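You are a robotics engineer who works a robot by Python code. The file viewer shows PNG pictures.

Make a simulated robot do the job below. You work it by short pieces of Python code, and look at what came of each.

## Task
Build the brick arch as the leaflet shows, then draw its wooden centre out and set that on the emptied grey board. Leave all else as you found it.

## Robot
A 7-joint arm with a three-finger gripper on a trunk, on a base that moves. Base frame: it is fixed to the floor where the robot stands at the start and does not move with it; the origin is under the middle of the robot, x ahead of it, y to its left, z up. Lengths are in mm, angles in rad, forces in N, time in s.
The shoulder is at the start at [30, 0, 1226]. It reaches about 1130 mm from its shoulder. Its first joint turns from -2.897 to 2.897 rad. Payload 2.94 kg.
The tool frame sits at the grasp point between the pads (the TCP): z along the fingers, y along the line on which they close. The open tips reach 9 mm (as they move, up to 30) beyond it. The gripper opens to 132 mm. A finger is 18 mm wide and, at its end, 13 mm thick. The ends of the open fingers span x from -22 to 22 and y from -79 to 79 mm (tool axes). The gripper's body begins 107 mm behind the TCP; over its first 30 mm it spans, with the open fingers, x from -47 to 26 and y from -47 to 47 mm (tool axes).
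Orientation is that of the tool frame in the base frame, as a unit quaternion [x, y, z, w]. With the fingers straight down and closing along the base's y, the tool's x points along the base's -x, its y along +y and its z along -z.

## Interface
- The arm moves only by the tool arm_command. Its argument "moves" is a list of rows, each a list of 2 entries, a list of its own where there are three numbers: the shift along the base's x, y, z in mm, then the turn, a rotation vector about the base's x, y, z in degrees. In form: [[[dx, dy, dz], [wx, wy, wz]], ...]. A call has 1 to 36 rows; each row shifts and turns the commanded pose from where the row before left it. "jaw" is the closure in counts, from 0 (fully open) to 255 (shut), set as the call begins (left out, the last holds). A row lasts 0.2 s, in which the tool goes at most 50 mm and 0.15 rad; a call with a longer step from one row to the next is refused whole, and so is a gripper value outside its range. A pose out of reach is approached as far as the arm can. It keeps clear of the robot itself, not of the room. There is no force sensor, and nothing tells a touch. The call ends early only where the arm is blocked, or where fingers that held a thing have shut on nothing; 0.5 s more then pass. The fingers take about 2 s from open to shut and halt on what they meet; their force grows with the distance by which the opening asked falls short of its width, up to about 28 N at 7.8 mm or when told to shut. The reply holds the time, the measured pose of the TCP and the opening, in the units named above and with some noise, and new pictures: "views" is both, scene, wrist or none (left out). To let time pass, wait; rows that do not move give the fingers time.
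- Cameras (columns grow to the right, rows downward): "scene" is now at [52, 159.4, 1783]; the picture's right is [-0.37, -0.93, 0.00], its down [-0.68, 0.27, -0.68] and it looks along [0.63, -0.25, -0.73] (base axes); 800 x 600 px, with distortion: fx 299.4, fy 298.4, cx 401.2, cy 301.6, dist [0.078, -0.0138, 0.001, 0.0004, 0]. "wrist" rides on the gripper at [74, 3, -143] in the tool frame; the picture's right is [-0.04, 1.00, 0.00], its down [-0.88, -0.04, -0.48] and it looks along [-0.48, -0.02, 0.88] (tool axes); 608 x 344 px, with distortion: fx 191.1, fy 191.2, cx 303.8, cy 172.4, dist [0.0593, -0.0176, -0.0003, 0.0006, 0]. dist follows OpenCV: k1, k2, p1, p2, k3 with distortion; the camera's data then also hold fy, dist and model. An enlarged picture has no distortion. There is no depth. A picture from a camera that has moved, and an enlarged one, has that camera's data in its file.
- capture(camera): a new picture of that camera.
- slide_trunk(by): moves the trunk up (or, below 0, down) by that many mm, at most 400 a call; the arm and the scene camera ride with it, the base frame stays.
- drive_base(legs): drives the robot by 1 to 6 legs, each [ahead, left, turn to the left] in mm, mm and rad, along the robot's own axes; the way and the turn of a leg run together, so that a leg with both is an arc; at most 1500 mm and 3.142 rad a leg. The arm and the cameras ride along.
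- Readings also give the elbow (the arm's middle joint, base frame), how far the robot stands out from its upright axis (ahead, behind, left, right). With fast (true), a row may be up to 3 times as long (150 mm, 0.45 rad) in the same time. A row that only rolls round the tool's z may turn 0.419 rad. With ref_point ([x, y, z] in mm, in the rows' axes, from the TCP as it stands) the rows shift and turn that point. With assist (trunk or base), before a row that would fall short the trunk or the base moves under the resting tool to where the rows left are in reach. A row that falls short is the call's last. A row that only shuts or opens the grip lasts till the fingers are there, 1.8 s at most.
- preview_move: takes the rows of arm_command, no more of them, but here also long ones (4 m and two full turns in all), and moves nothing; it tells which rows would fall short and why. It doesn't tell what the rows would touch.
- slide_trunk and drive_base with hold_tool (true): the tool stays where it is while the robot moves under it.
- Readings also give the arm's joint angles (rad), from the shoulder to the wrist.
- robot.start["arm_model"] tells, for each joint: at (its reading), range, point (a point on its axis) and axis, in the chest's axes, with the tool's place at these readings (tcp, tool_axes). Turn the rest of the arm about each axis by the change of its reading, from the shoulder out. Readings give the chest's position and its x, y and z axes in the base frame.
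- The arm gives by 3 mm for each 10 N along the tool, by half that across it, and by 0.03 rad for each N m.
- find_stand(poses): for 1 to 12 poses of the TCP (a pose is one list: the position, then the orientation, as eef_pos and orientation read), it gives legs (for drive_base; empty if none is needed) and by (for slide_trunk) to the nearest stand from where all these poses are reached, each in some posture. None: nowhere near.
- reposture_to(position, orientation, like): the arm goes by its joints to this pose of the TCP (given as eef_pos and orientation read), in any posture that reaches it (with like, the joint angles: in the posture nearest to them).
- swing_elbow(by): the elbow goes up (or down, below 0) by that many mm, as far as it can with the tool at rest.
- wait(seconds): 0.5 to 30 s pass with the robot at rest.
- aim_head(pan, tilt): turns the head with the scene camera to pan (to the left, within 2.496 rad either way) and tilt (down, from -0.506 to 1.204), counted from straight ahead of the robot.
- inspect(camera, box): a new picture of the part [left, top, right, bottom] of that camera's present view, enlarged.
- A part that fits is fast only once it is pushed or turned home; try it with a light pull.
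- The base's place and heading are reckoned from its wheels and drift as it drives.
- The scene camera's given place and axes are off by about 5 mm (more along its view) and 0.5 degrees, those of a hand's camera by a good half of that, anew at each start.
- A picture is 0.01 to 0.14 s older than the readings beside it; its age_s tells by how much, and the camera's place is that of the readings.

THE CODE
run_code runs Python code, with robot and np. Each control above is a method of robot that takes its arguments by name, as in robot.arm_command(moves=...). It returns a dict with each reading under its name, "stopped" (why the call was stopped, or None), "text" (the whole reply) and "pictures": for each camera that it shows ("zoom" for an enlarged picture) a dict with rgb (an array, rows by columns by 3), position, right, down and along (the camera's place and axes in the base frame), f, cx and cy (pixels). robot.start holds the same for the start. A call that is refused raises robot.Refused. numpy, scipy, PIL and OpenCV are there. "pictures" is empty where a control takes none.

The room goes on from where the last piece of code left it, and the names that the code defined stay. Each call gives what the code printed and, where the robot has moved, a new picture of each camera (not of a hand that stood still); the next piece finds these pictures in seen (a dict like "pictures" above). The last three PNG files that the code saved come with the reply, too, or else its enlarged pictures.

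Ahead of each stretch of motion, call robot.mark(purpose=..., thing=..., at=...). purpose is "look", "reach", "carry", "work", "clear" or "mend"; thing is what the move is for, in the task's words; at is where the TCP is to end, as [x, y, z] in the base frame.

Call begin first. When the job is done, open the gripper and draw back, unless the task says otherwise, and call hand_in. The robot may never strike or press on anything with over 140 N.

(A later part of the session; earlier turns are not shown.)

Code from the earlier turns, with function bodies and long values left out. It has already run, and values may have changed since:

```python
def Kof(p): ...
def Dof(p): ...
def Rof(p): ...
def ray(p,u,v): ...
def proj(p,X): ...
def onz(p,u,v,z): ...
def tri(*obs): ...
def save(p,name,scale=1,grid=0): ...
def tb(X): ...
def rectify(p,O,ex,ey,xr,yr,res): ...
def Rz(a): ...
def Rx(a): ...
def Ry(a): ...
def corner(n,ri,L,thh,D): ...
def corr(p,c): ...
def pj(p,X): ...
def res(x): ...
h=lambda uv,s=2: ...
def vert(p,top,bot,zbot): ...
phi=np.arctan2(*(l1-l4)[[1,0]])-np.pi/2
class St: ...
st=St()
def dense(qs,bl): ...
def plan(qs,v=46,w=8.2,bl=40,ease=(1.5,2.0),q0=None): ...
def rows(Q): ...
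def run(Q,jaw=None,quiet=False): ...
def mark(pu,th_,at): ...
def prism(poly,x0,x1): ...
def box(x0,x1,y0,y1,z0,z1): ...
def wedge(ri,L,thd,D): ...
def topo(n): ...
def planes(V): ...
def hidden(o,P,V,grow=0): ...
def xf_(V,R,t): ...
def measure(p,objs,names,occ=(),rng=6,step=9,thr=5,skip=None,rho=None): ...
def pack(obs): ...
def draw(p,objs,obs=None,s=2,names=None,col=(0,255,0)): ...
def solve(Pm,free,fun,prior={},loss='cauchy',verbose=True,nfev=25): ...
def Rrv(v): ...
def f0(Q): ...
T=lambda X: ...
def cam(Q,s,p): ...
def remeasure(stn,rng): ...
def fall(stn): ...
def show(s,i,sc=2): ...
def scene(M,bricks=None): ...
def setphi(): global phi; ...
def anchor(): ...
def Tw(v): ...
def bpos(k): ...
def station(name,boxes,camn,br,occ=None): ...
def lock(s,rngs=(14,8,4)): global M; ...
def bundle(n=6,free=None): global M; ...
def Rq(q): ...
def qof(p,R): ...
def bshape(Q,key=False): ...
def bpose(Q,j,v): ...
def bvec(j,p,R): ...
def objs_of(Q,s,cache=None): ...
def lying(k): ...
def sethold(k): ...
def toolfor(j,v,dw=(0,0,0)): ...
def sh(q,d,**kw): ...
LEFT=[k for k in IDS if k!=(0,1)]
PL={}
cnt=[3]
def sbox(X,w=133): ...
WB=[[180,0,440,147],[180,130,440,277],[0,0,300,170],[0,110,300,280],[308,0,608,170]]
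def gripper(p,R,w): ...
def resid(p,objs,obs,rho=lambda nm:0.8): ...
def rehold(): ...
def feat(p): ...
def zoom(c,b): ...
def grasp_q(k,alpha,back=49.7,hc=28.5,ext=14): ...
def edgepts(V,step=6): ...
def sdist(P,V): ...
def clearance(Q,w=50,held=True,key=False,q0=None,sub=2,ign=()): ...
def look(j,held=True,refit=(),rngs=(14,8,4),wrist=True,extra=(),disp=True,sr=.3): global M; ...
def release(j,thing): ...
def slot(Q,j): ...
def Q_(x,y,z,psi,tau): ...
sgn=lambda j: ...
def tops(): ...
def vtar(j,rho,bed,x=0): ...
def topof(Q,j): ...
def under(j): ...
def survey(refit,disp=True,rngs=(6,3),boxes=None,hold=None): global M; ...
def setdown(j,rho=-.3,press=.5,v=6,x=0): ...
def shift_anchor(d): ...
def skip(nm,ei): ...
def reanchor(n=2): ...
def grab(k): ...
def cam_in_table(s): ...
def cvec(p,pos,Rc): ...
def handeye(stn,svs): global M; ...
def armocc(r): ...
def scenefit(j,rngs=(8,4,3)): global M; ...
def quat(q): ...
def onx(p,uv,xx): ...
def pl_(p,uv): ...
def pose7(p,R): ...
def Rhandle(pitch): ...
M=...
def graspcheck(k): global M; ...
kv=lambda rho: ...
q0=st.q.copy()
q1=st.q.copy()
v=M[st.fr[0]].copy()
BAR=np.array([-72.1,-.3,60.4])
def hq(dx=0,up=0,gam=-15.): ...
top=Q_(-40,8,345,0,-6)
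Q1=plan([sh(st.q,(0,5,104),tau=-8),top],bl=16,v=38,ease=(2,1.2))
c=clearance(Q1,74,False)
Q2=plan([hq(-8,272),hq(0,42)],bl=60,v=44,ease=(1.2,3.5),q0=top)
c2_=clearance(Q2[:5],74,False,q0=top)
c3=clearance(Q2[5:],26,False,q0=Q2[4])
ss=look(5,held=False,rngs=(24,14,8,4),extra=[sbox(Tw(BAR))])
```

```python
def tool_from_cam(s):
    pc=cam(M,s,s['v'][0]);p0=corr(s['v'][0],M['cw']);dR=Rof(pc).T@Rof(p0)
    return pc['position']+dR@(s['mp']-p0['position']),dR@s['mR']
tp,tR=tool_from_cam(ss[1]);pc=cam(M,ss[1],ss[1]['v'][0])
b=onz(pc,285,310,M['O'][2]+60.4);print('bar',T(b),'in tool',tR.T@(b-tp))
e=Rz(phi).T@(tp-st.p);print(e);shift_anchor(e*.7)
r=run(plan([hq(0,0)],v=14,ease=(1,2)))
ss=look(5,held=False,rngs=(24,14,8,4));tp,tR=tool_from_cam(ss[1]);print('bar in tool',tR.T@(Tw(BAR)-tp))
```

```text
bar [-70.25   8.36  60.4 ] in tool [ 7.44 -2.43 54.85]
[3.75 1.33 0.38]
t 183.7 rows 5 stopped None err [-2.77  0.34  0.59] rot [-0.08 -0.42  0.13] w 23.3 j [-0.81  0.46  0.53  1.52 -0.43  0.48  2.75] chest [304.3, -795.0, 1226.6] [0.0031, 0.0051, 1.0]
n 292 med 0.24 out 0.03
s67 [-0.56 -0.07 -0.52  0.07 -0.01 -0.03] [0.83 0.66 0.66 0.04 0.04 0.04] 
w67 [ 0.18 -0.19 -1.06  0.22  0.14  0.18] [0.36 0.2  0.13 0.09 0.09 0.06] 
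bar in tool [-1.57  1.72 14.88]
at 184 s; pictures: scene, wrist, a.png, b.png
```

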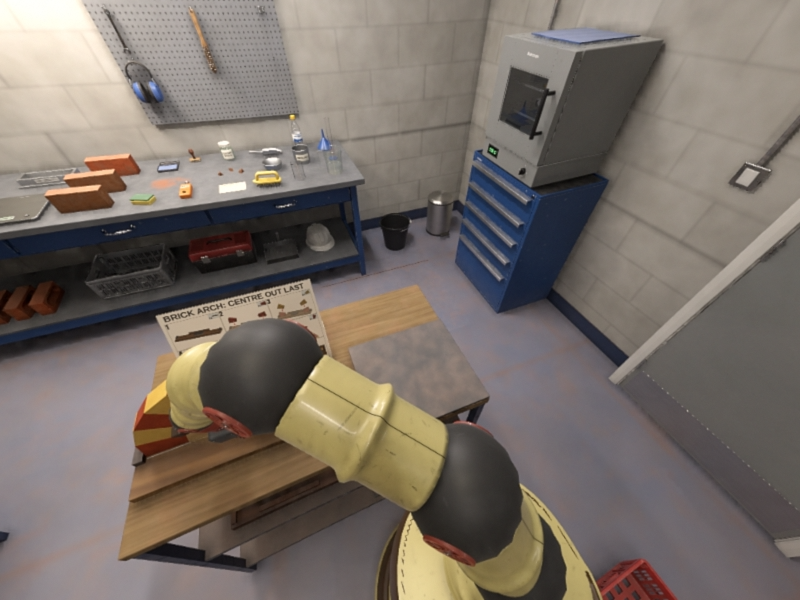

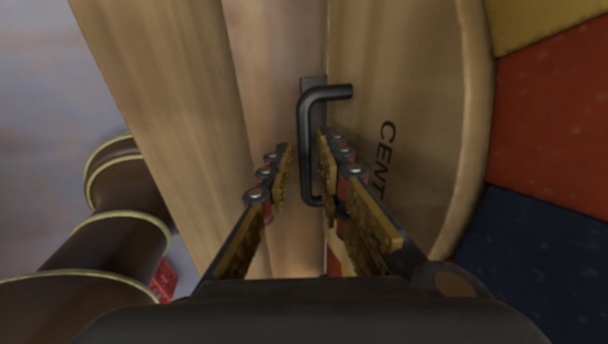

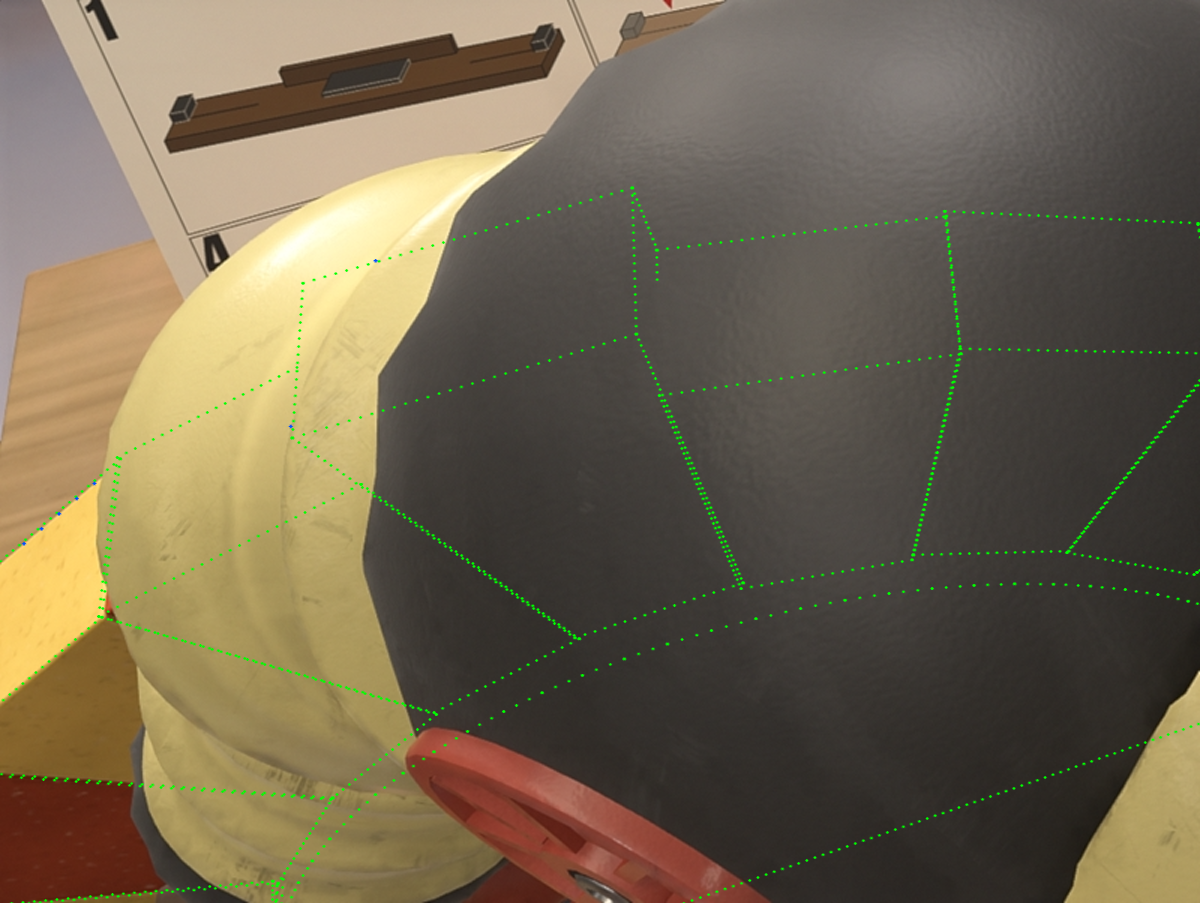

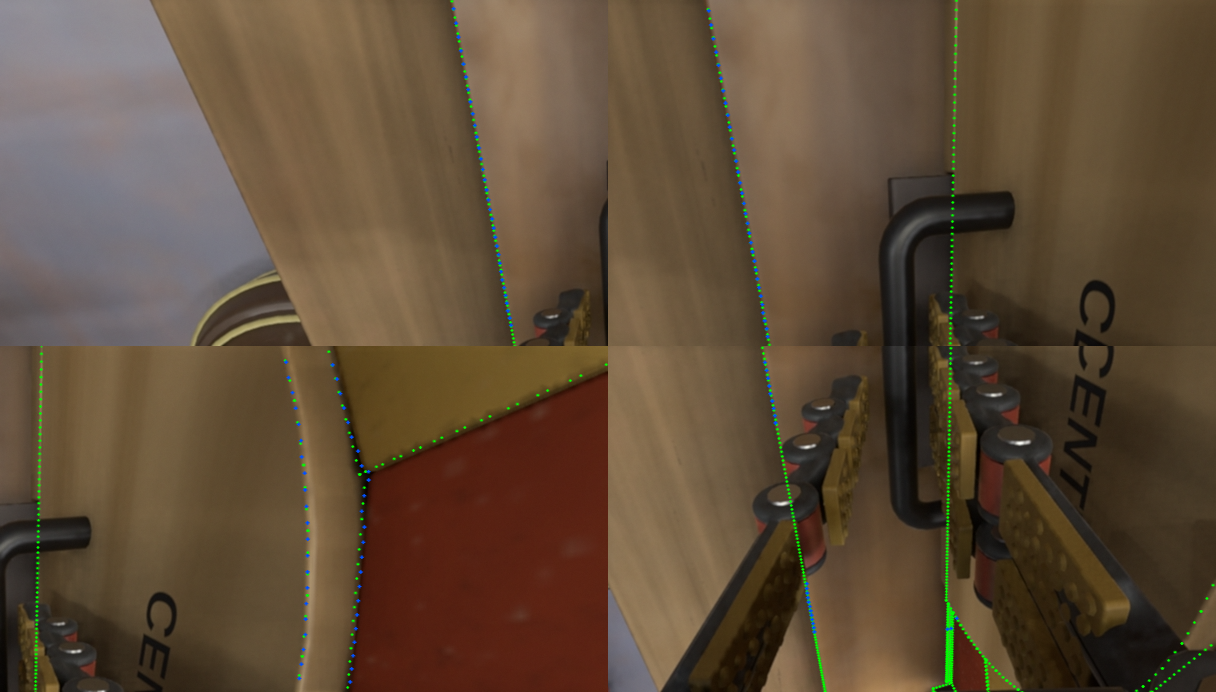

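```python
_scene2=scene
def cenpose(Q):
    d=Q['cd'];R=Rz(np.radians(Q['O'][3]));return Q['O'][:3]+R@d[:3],R@Rz(np.radians(d[4]))@Ry(np.radians(d[3]))
def scene(Q,bricks=None):
    ob=_scene2(Q,bricks);R=Rz(np.radians(Q['O'][3]));p,Rc=cenpose(Q)
    ob['cen']=xf_((ob['cen']-Q['O'][:3])@R,Rc,p);return ob
M['cd']=np.zeros(5)
def lookc(guess,refit=(5,6,7,8),rngs=(24,14,8,4),sc=[6,2,.5,.7,1]):
    global M
    cnt[0]+=1;n=cnt[0];M['cd']=np.array(guess,float);seen['scene']=robot.capture(camera='scene')['pictures']['scene']
    ss=[station('s%d'%n,[sbox(slot(M,8)[0]),sbox(Tw([0,0,100]),250)],'scene',LEFT,armocc(st.r)),station('w%d'%n,WB+[[308,110,608,280]],'wrist',LEFT)]
    pr={ss[0]['k']:(0,[1,1,1,.1,.1,.1]),ss[1]['k']:(0,[1,1,1,.15,.15,.15]),'cd':(M['cd'].copy(),sc)};fr=['cd'];pl=dict(PL)
    for i in refit:
        k='t%d_%d'%(i,n);M[k]=M[PL[i]].copy();pl[i]=k;fr.append(k);pr[k]=(M[k].copy(),[3,.4,.6,.2,.3,.3])
    for s in ss:s['pl']=pl
    for rng in rngs:
        remeasure(ss,rng);f=fall(ss);M,S=solve(M,[s['k'] for s in ss]+fr,lambda Q:f(Q)/(rng/4),pr,verbose=rng==rngs[-1],nfev=6)
    for k in [s['k'] for s in ss]+fr:print(k,M[k],S[k][:3],'was x %.1f'%pr[k][0][0] if k in fr else '')
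    st.ss=ss;save(show(ss[0],0,1.3),'a.png');save(np.vstack([np.hstack([show(ss[1],0,1),show(ss[1],4,1)]),np.hstack([show(ss[1],1,1),show(ss[1],5,1)])]),'b.png');return ss
lookc([0,0,0,0,0]);qp=st.q.copy()
mark('work','wooden centre',sh(qp,(-101,0,0)))
r=run(plan([sh(qp,(-15,0,0))],v=3.5,ease=(1,1)));ss=lookc([-10,0,0,0,0])
```

```text
n 481 med 0.21 out 0.01
s68 [-1.85  0.17 -1.63  0.09  0.07 -0.02] [0.77 0.68 0.68] 
w68 [ 0.91 -0.48 -1.15  0.03  0.01  0.03] [0.45 0.3  0.22] 
cd [ 0.02 -0.48 -0.03  0.21  0.01] [1.38 1.07 0.44] was x 0.0
t5_68 [-0.01  0.69  2.21 -0.1   0.12  0.16] [0.77 0.35 0.44] was x -0.0
t6_68 [ 0.38  0.26  0.31  0.02 -0.18  0.09] [0.92 0.4  0.57] was x 0.1
t7_68 [-0.34  0.32 -0.33  0.03 -0.11  0.41] [0.34 0.34 0.21] was x -0.5
t8_68 [-0.19  0.38 -0.58  0.13 -0.05  0.17] [0.28 0.4  0.12] was x -0.1
t 185.3 rows 6 stopped None err [2.31 0.08 1.19] rot [ 0.18 -0.78  0.41] w 25.8 j [-0.83  0.43  0.55  1.54 -0.46  0.47  2.79] chest [307.4, -795.1, 1225.7] [0.0049, 0.0054, 1.0]
n 352 med 0.23 out 0.04
s69 [-1.6  -0.05 -1.83  0.07  0.07 -0.01] [0.76 0.7  0.67] 
w69 [ 1.31 -0.48 -1.05 -0.03  0.11 -0.05] [0.58 0.42 0.44] 
cd [-7.35 -0.97  0.26  0.98 -0.43] [1.45 0.99 0.43] was x -10.0
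t5_69 [-0.46  0.82  1.76 -0.07  0.07  0.13] [0.5  0.25 0.35] was x -0.0
t6_69 [-0.3   0.3   0.43  0.04 -0.18  0.  ] [0.96 0.4  0.55] was x 0.1
t7_69 [-0.49  0.25 -0.34  0.1  -0.13  0.34] [0.34 0.34 0.2 ] was x -0.5
t8_69 [-0.24  0.38 -0.58  0.14 -0.05  0.15] [0.28 0.4  0.11] was x -0.1
at 185 s; pictures: scene, wrist, a.png, b.png
```

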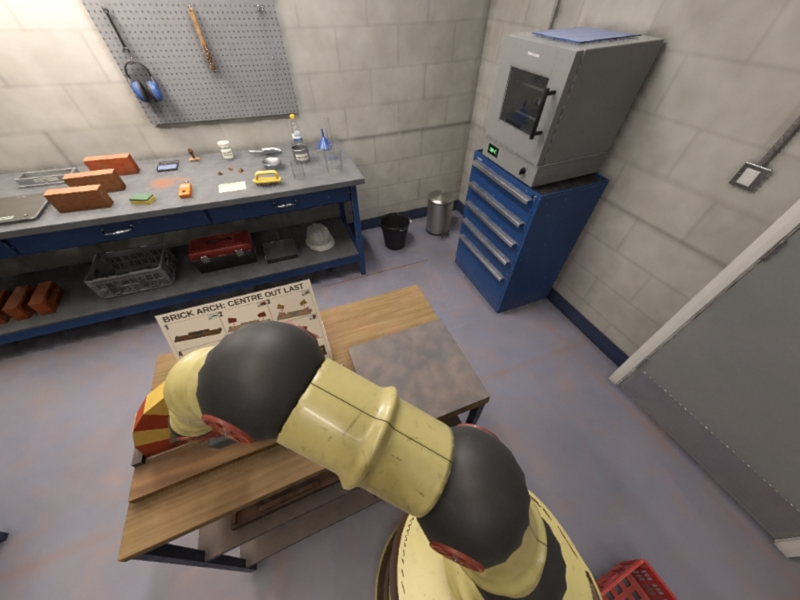

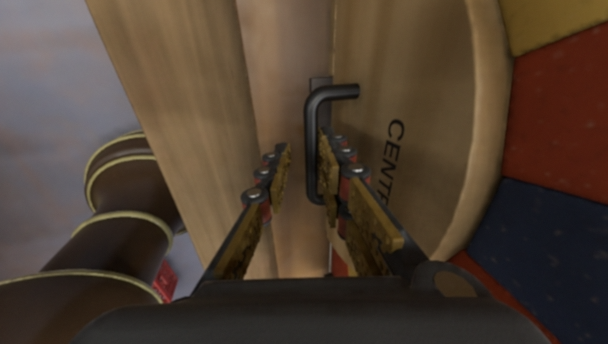

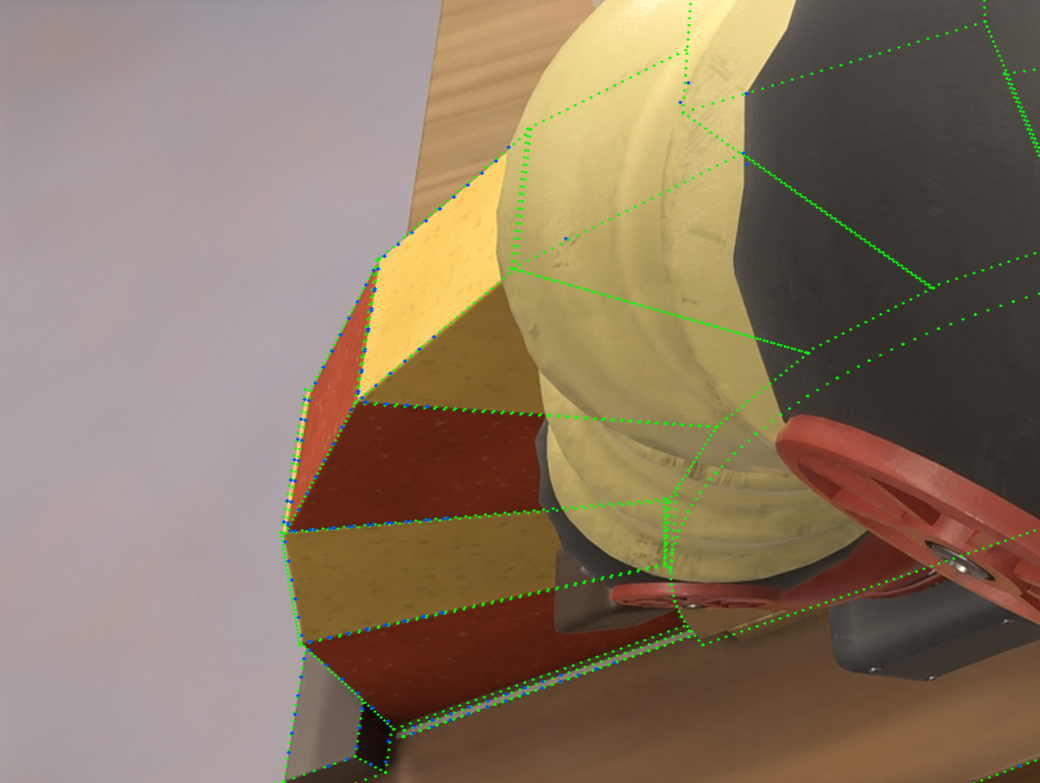

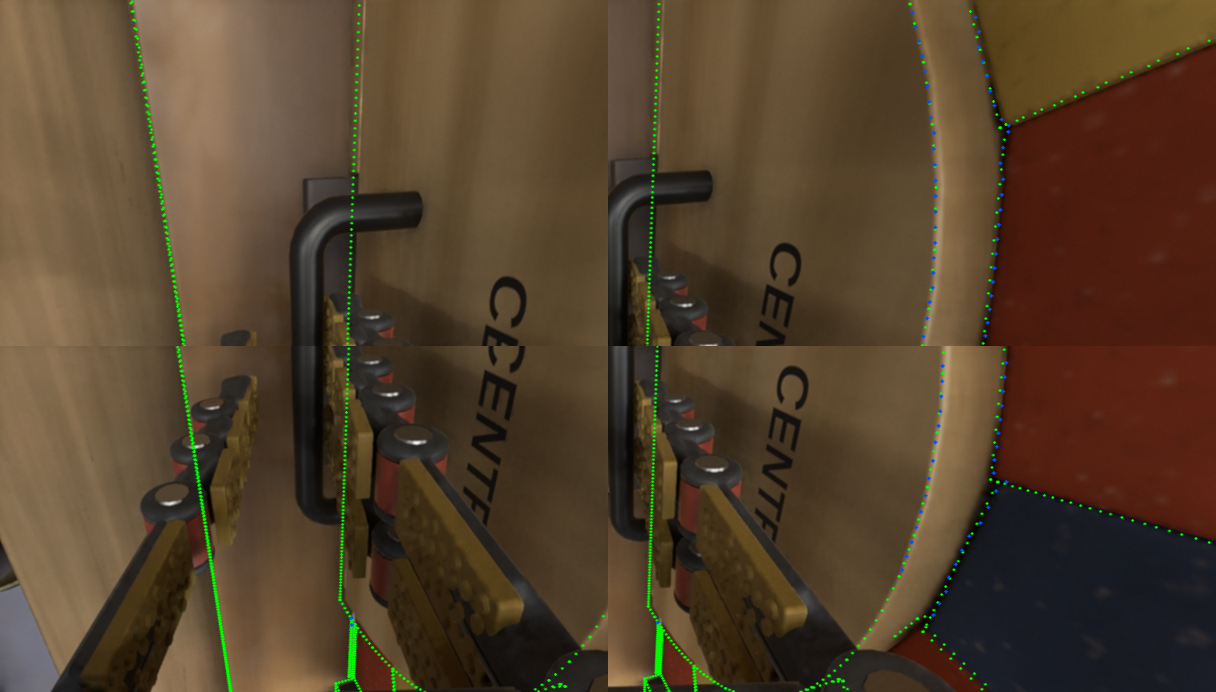

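```python
r=run(plan([sh(qp,(-30,0,0))],v=4,ease=(1,1)));ss=lookc([-19.5,0,0,0,0],refit=(4,5,6,7,8),sc=[6,1,.3,.2,.5])
save(zoom('wrist',[330,170,608,327]),'c.png',2)
```

```text
t 186.7 rows 5 stopped None err [1.18 0.4  2.59] rot [ 0.05 -1.01  0.56] w 26.1 j [-0.85  0.4   0.56  1.56 -0.48  0.46  2.83] chest [305.6, -794.5, 1225.6] [0.0044, 0.0052, 1.0]
n 422 med 0.22 out 0.03
s70 [-1.37 -0.13 -1.44  0.07  0.07  0.01] [0.77 0.75 0.68] 
w70 [ 1.54 -0.8  -1.43 -0.04  0.01  0.1 ] [0.46 0.3  0.18] 
cd [-17.07  -0.2    0.05   0.05   0.31] [0.94 0.71 0.28] was x -19.5
t4_70 [-0.49  1.48 -1.1   0.13 -0.08 -0.35] [0.7  0.39 0.33] was x 0.2
t5_70 [-1.62  0.75  1.7  -0.15  0.2   0.19] [0.57 0.25 0.33] was x -0.0
t6_70 [ 0.64  0.27  0.38  0.05 -0.19  0.06] [1.03 0.4  0.53] was x 0.1
t7_70 [-0.62  0.36 -0.38  0.1  -0.13  0.32] [0.33 0.32 0.19] was x -0.5
t8_70 [-0.36  0.38 -0.54  0.16 -0.03  0.11] [0.28 0.4  0.11] was x -0.1
at 187 s; pictures: scene, wrist, a.png, b.png, c.png
```

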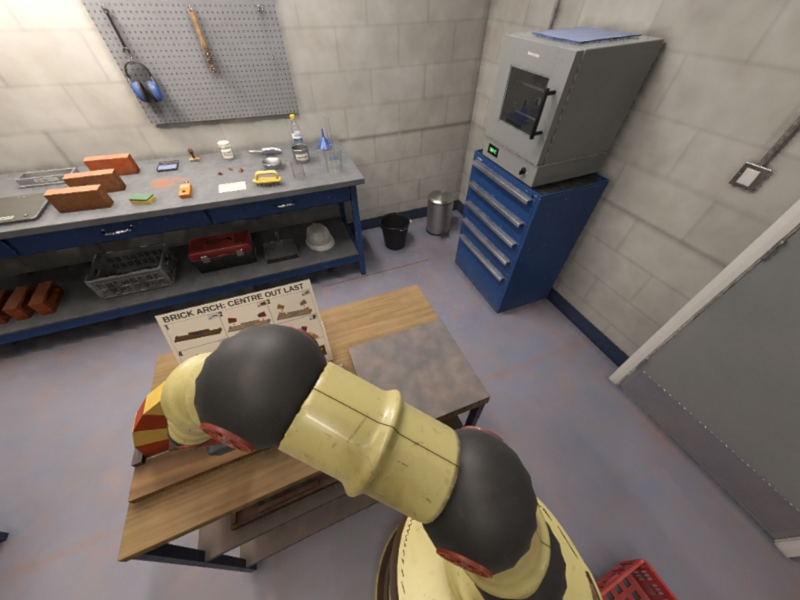

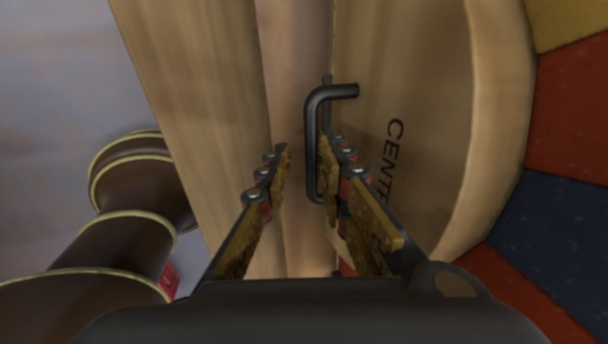

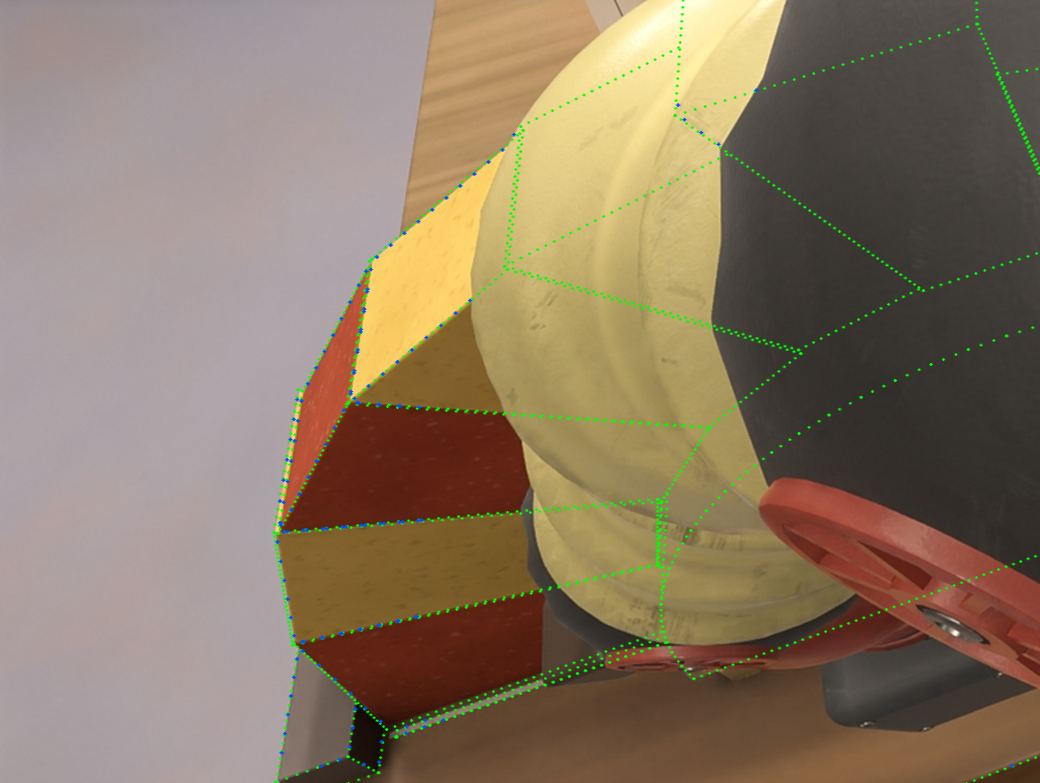

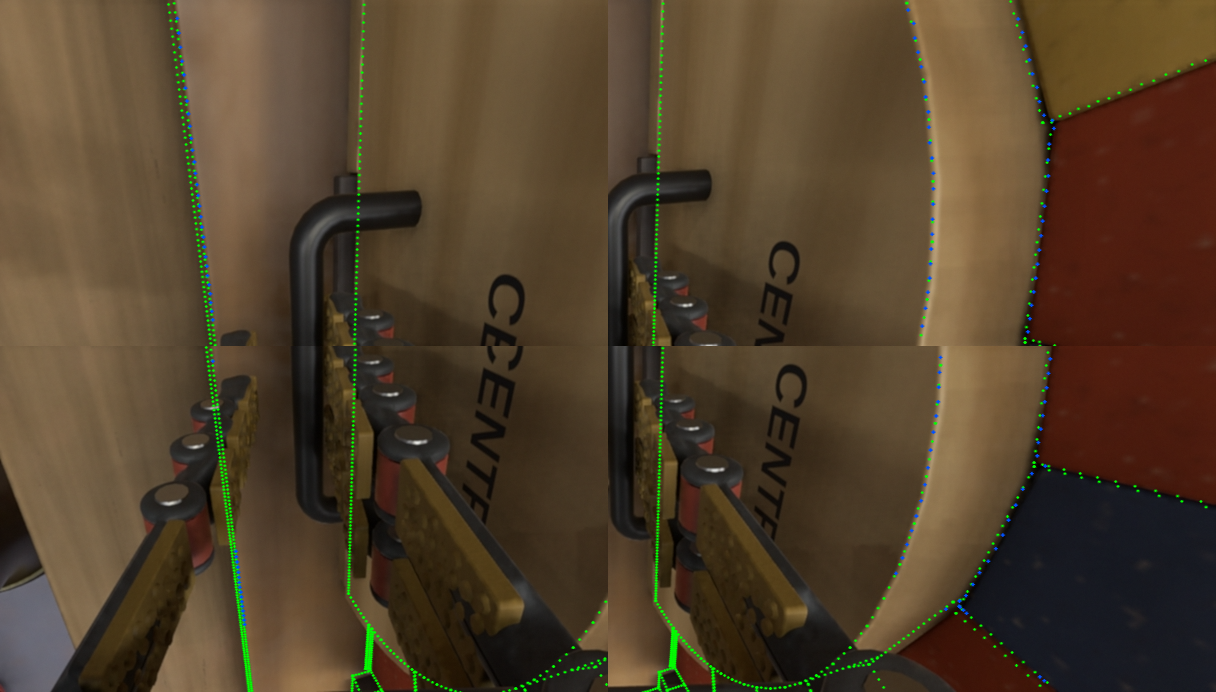

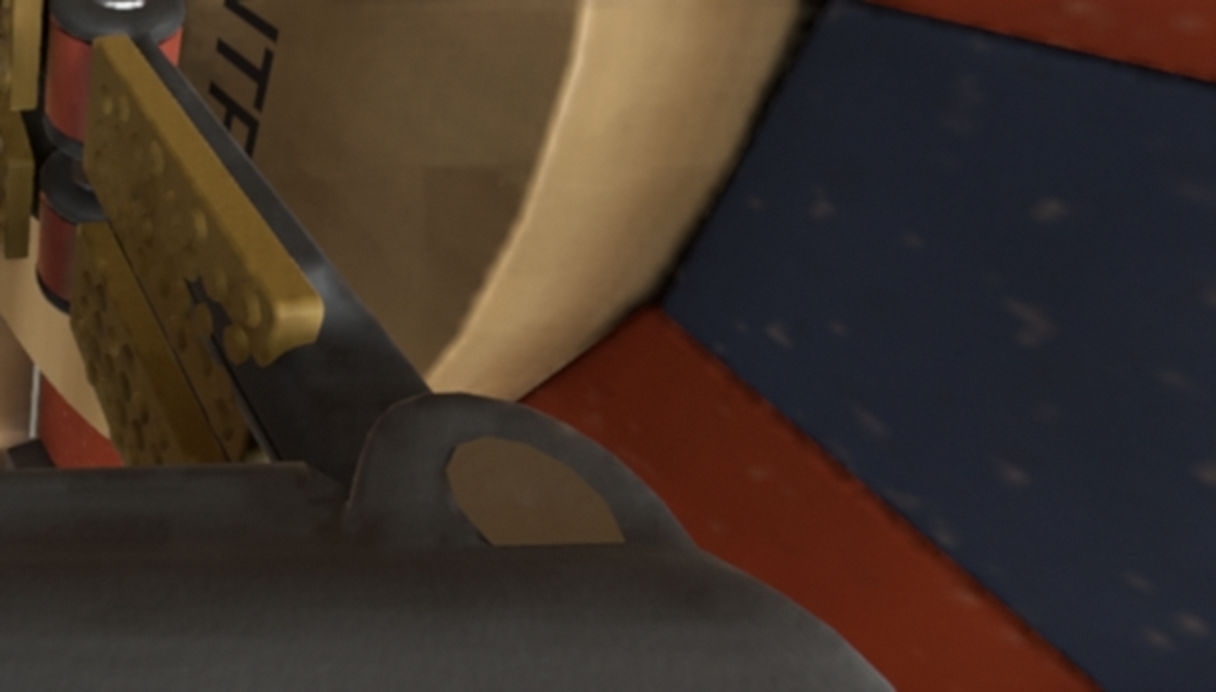

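```python
bt=np.array([0,7.,15.5]);barp=qp[:3]+Rq(qp)@bt
def pullq(d,gam):
    q=qp.copy();q[5]=gam;q[:3]=barp+Rz(phi)@[-d,0,0]-Rq(q)@bt;return q
Q=plan([pullq(58,-12.5)],v=5,ease=(1,1));print(robot.preview_move(moves=rows(np.vstack([Q,pullq(108,-9)])))['text'])
r=run(Q);ss=lookc([-45,0,0,0,0],refit=(4,5,6,7,8),sc=[6,1,.3,.2,.5])
```

```text
every row is in reach
t 188.4 rows 7 stopped None err [2.08 1.16 2.33] rot [ 0.13 -0.81  0.05] w 26.1 j [-0.87  0.39  0.56  1.59 -0.4   0.48  2.79] chest [305.9, -795.6, 1226.4] [0.0039, 0.0049, 1.0]
n 424 med 0.25 out 0.04
s71 [-1.41  0.19 -1.45  0.07  0.07  0.  ] [0.78 0.77 0.76] 
w71 [ 1.78  0.77 -1.19  0.01  0.08  0.03] [0.47 0.32 0.21] 
cd [-45.84   0.74   0.11  -0.    -0.21] [0.92 0.75 0.29] was x -45.0
t4_71 [-0.93  1.4  -0.47  0.14 -0.01 -0.33] [0.75 0.39 0.42] was x 0.2
t5_71 [-1.65  0.87  1.38 -0.09  0.    0.17] [0.64 0.28 0.35] was x -0.0
t6_71 [ 1.34  0.23 -0.21  0.02 -0.14  0.08] [0.88 0.4  0.42] was x 0.1
t7_71 [-0.54  0.49 -0.46  0.08 -0.06  0.35] [0.34 0.31 0.19] was x -0.5
t8_71 [-0.41  0.38 -0.5   0.19  0.04  0.15] [0.3  0.4  0.12] was x -0.1
at 188 s; pictures: scene, wrist, a.png, b.png
```

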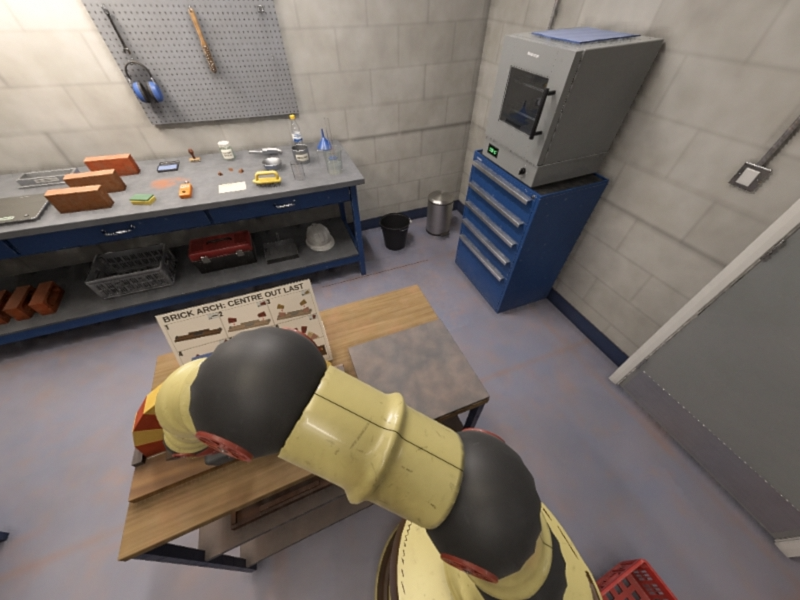

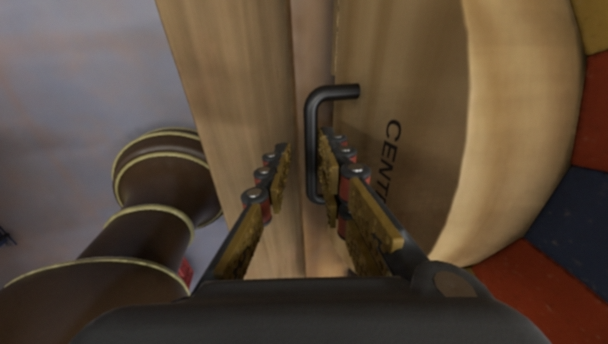

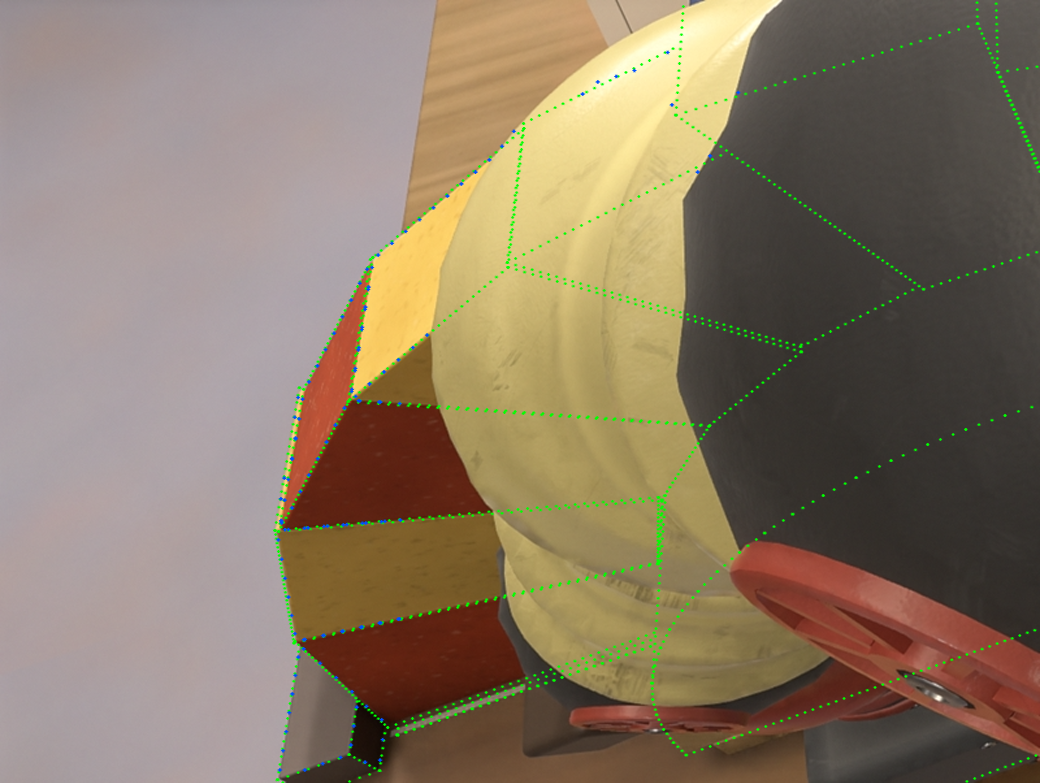

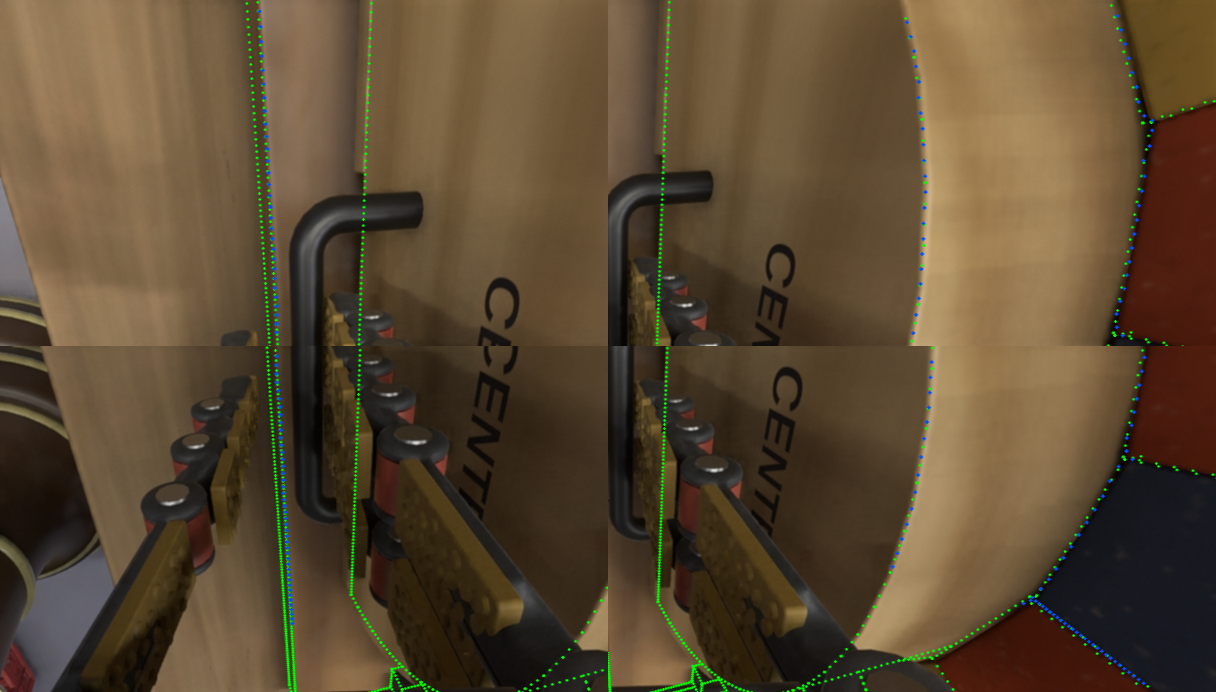

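```python
r=run(plan([pullq(81,-11)],v=5,ease=(1,1)));ss=lookc([-69,.5,0,0,0],refit=(7,8),sc=[6,1,.3,.2,.5])
```

```text
t 190.0 rows 6 stopped None err [ 0.28 -1.02 -0.23] rot [ 0.01 -0.74  0.25] w 25.1 j [-0.9   0.37  0.56  1.63 -0.35  0.47  2.77] chest [304.9, -795.1, 1225.8] [0.0032, 0.0049, 1.0]
n 365 med 0.22 out 0.05
s72 [-1.4  -0.47 -1.86  0.13  0.04 -0.09] [0.72 0.59 0.77] 
w72 [ 1.89 -1.94  0.52  0.09  0.07  0.06] [0.48 0.37 0.17] 
cd [-56.86   0.78   0.04   0.03   0.07] [0.97 0.61 0.27] was x -69.0
t7_72 [-0.48  0.22 -0.11  0.09 -0.11  0.42] [0.33 0.38 0.21] was x -0.5
t8_72 [-0.24  0.39 -0.23  0.18 -0.08  0.18] [0.28 0.4  0.1 ] was x -0.1
at 190 s; pictures: scene, wrist, a.png, b.png
```

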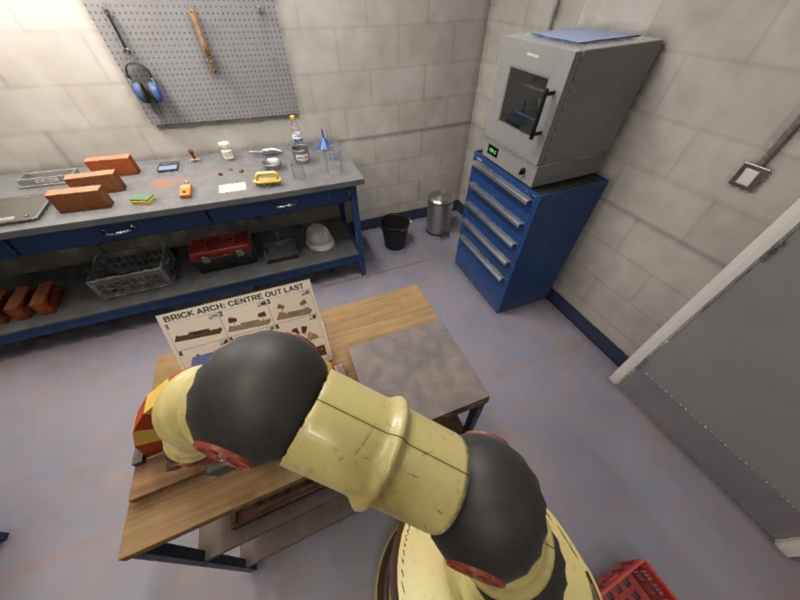

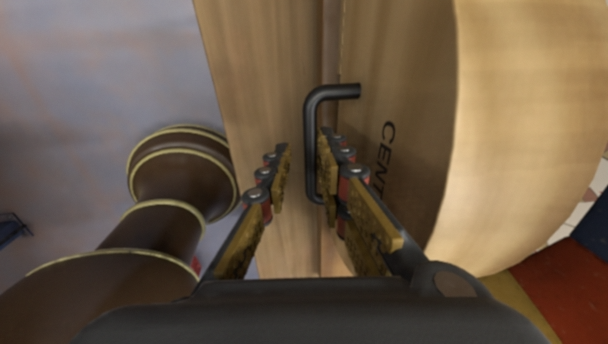

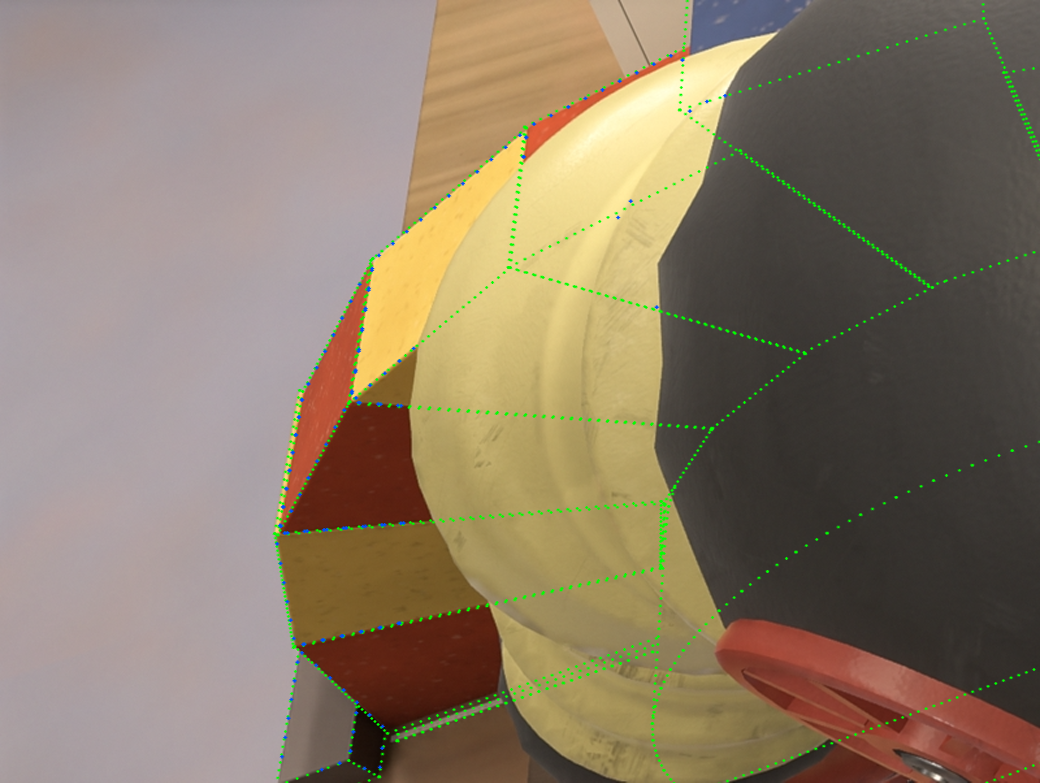

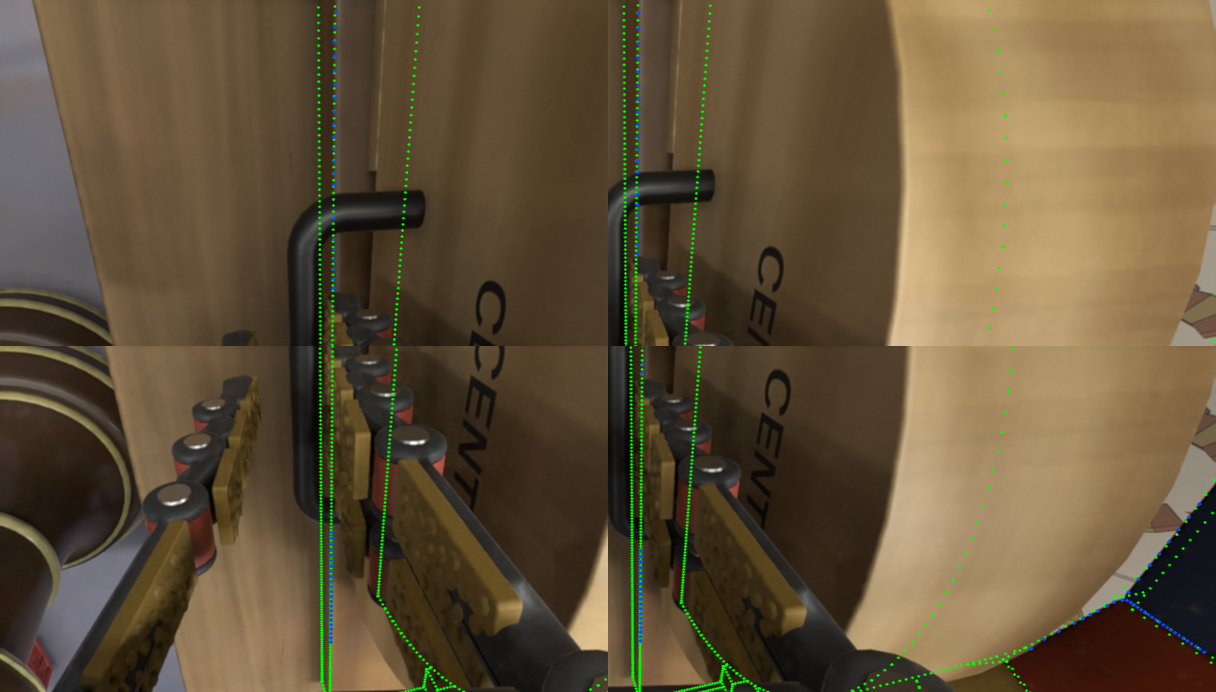

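```python
print(M['cd'], st.q)
r=lookc([-72,.5,0,-1,0],refit=(7,8),rngs=(50,30,14,8,4),sc=[6,1,.3,2,.5])
print(M['cd'])
```

```text
[-56.86   0.78   0.04   0.03   0.07] [ 643.04 -294.05  947.93    0.      0.    -11.  ]
n 415 med 0.24 out 0.04
s73 [-1.35 -0.46 -1.84  0.13  0.04 -0.09] [0.72 0.59 0.77] 
w73 [ 1.97 -1.88  0.54  0.12  0.06  0.05] [0.47 0.36 0.17] 
cd [-64.68   0.01   0.4   -4.59  -0.19] [1.25 0.47 0.27] was x -72.0
t7_73 [-0.48  0.22 -0.11  0.09 -0.11  0.42] [0.33 0.38 0.21] was x -0.5
t8_73 [-0.24  0.39 -0.23  0.18 -0.08  0.18] [0.28 0.4  0.1 ] was x -0.1
[-64.68   0.01   0.4   -4.59  -0.19]
at 190 s; pictures: a.png, b.png
```

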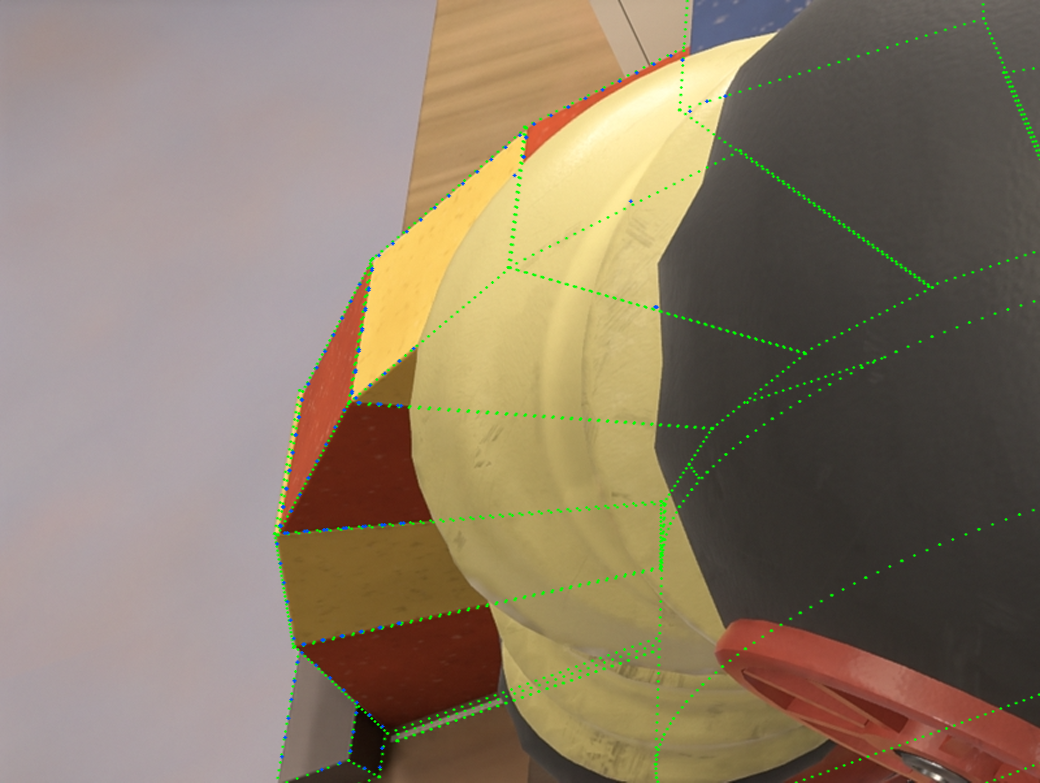

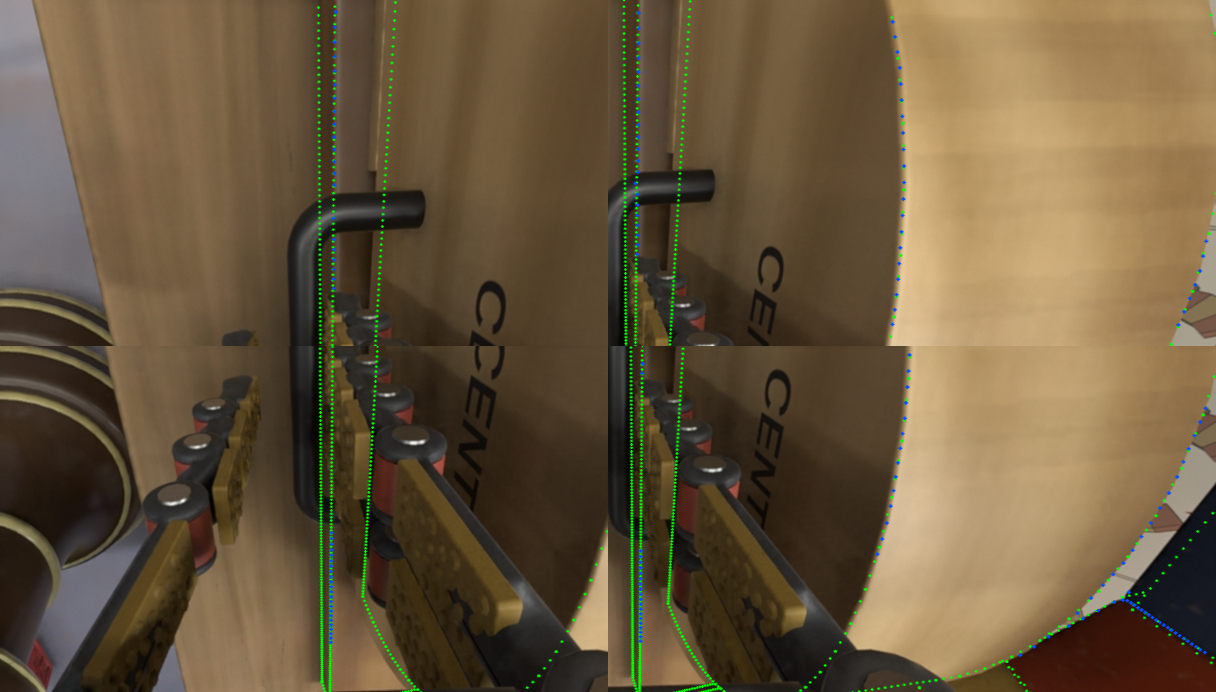

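```python
p=robot.capture(camera='wrist')['pictures']['wrist'];save(p,'a.png',2)
z=zoom('wrist',[250,20,400,105]);save(z,'b.png',2)
p2=robot.capture(camera='scene')['pictures']['scene'];save(p2,'c.png',1.5)
print(T(p['position']))
```

```text
[-183.69   72.9   214.94]
at 190 s; pictures: a.png, b.png, c.png
```

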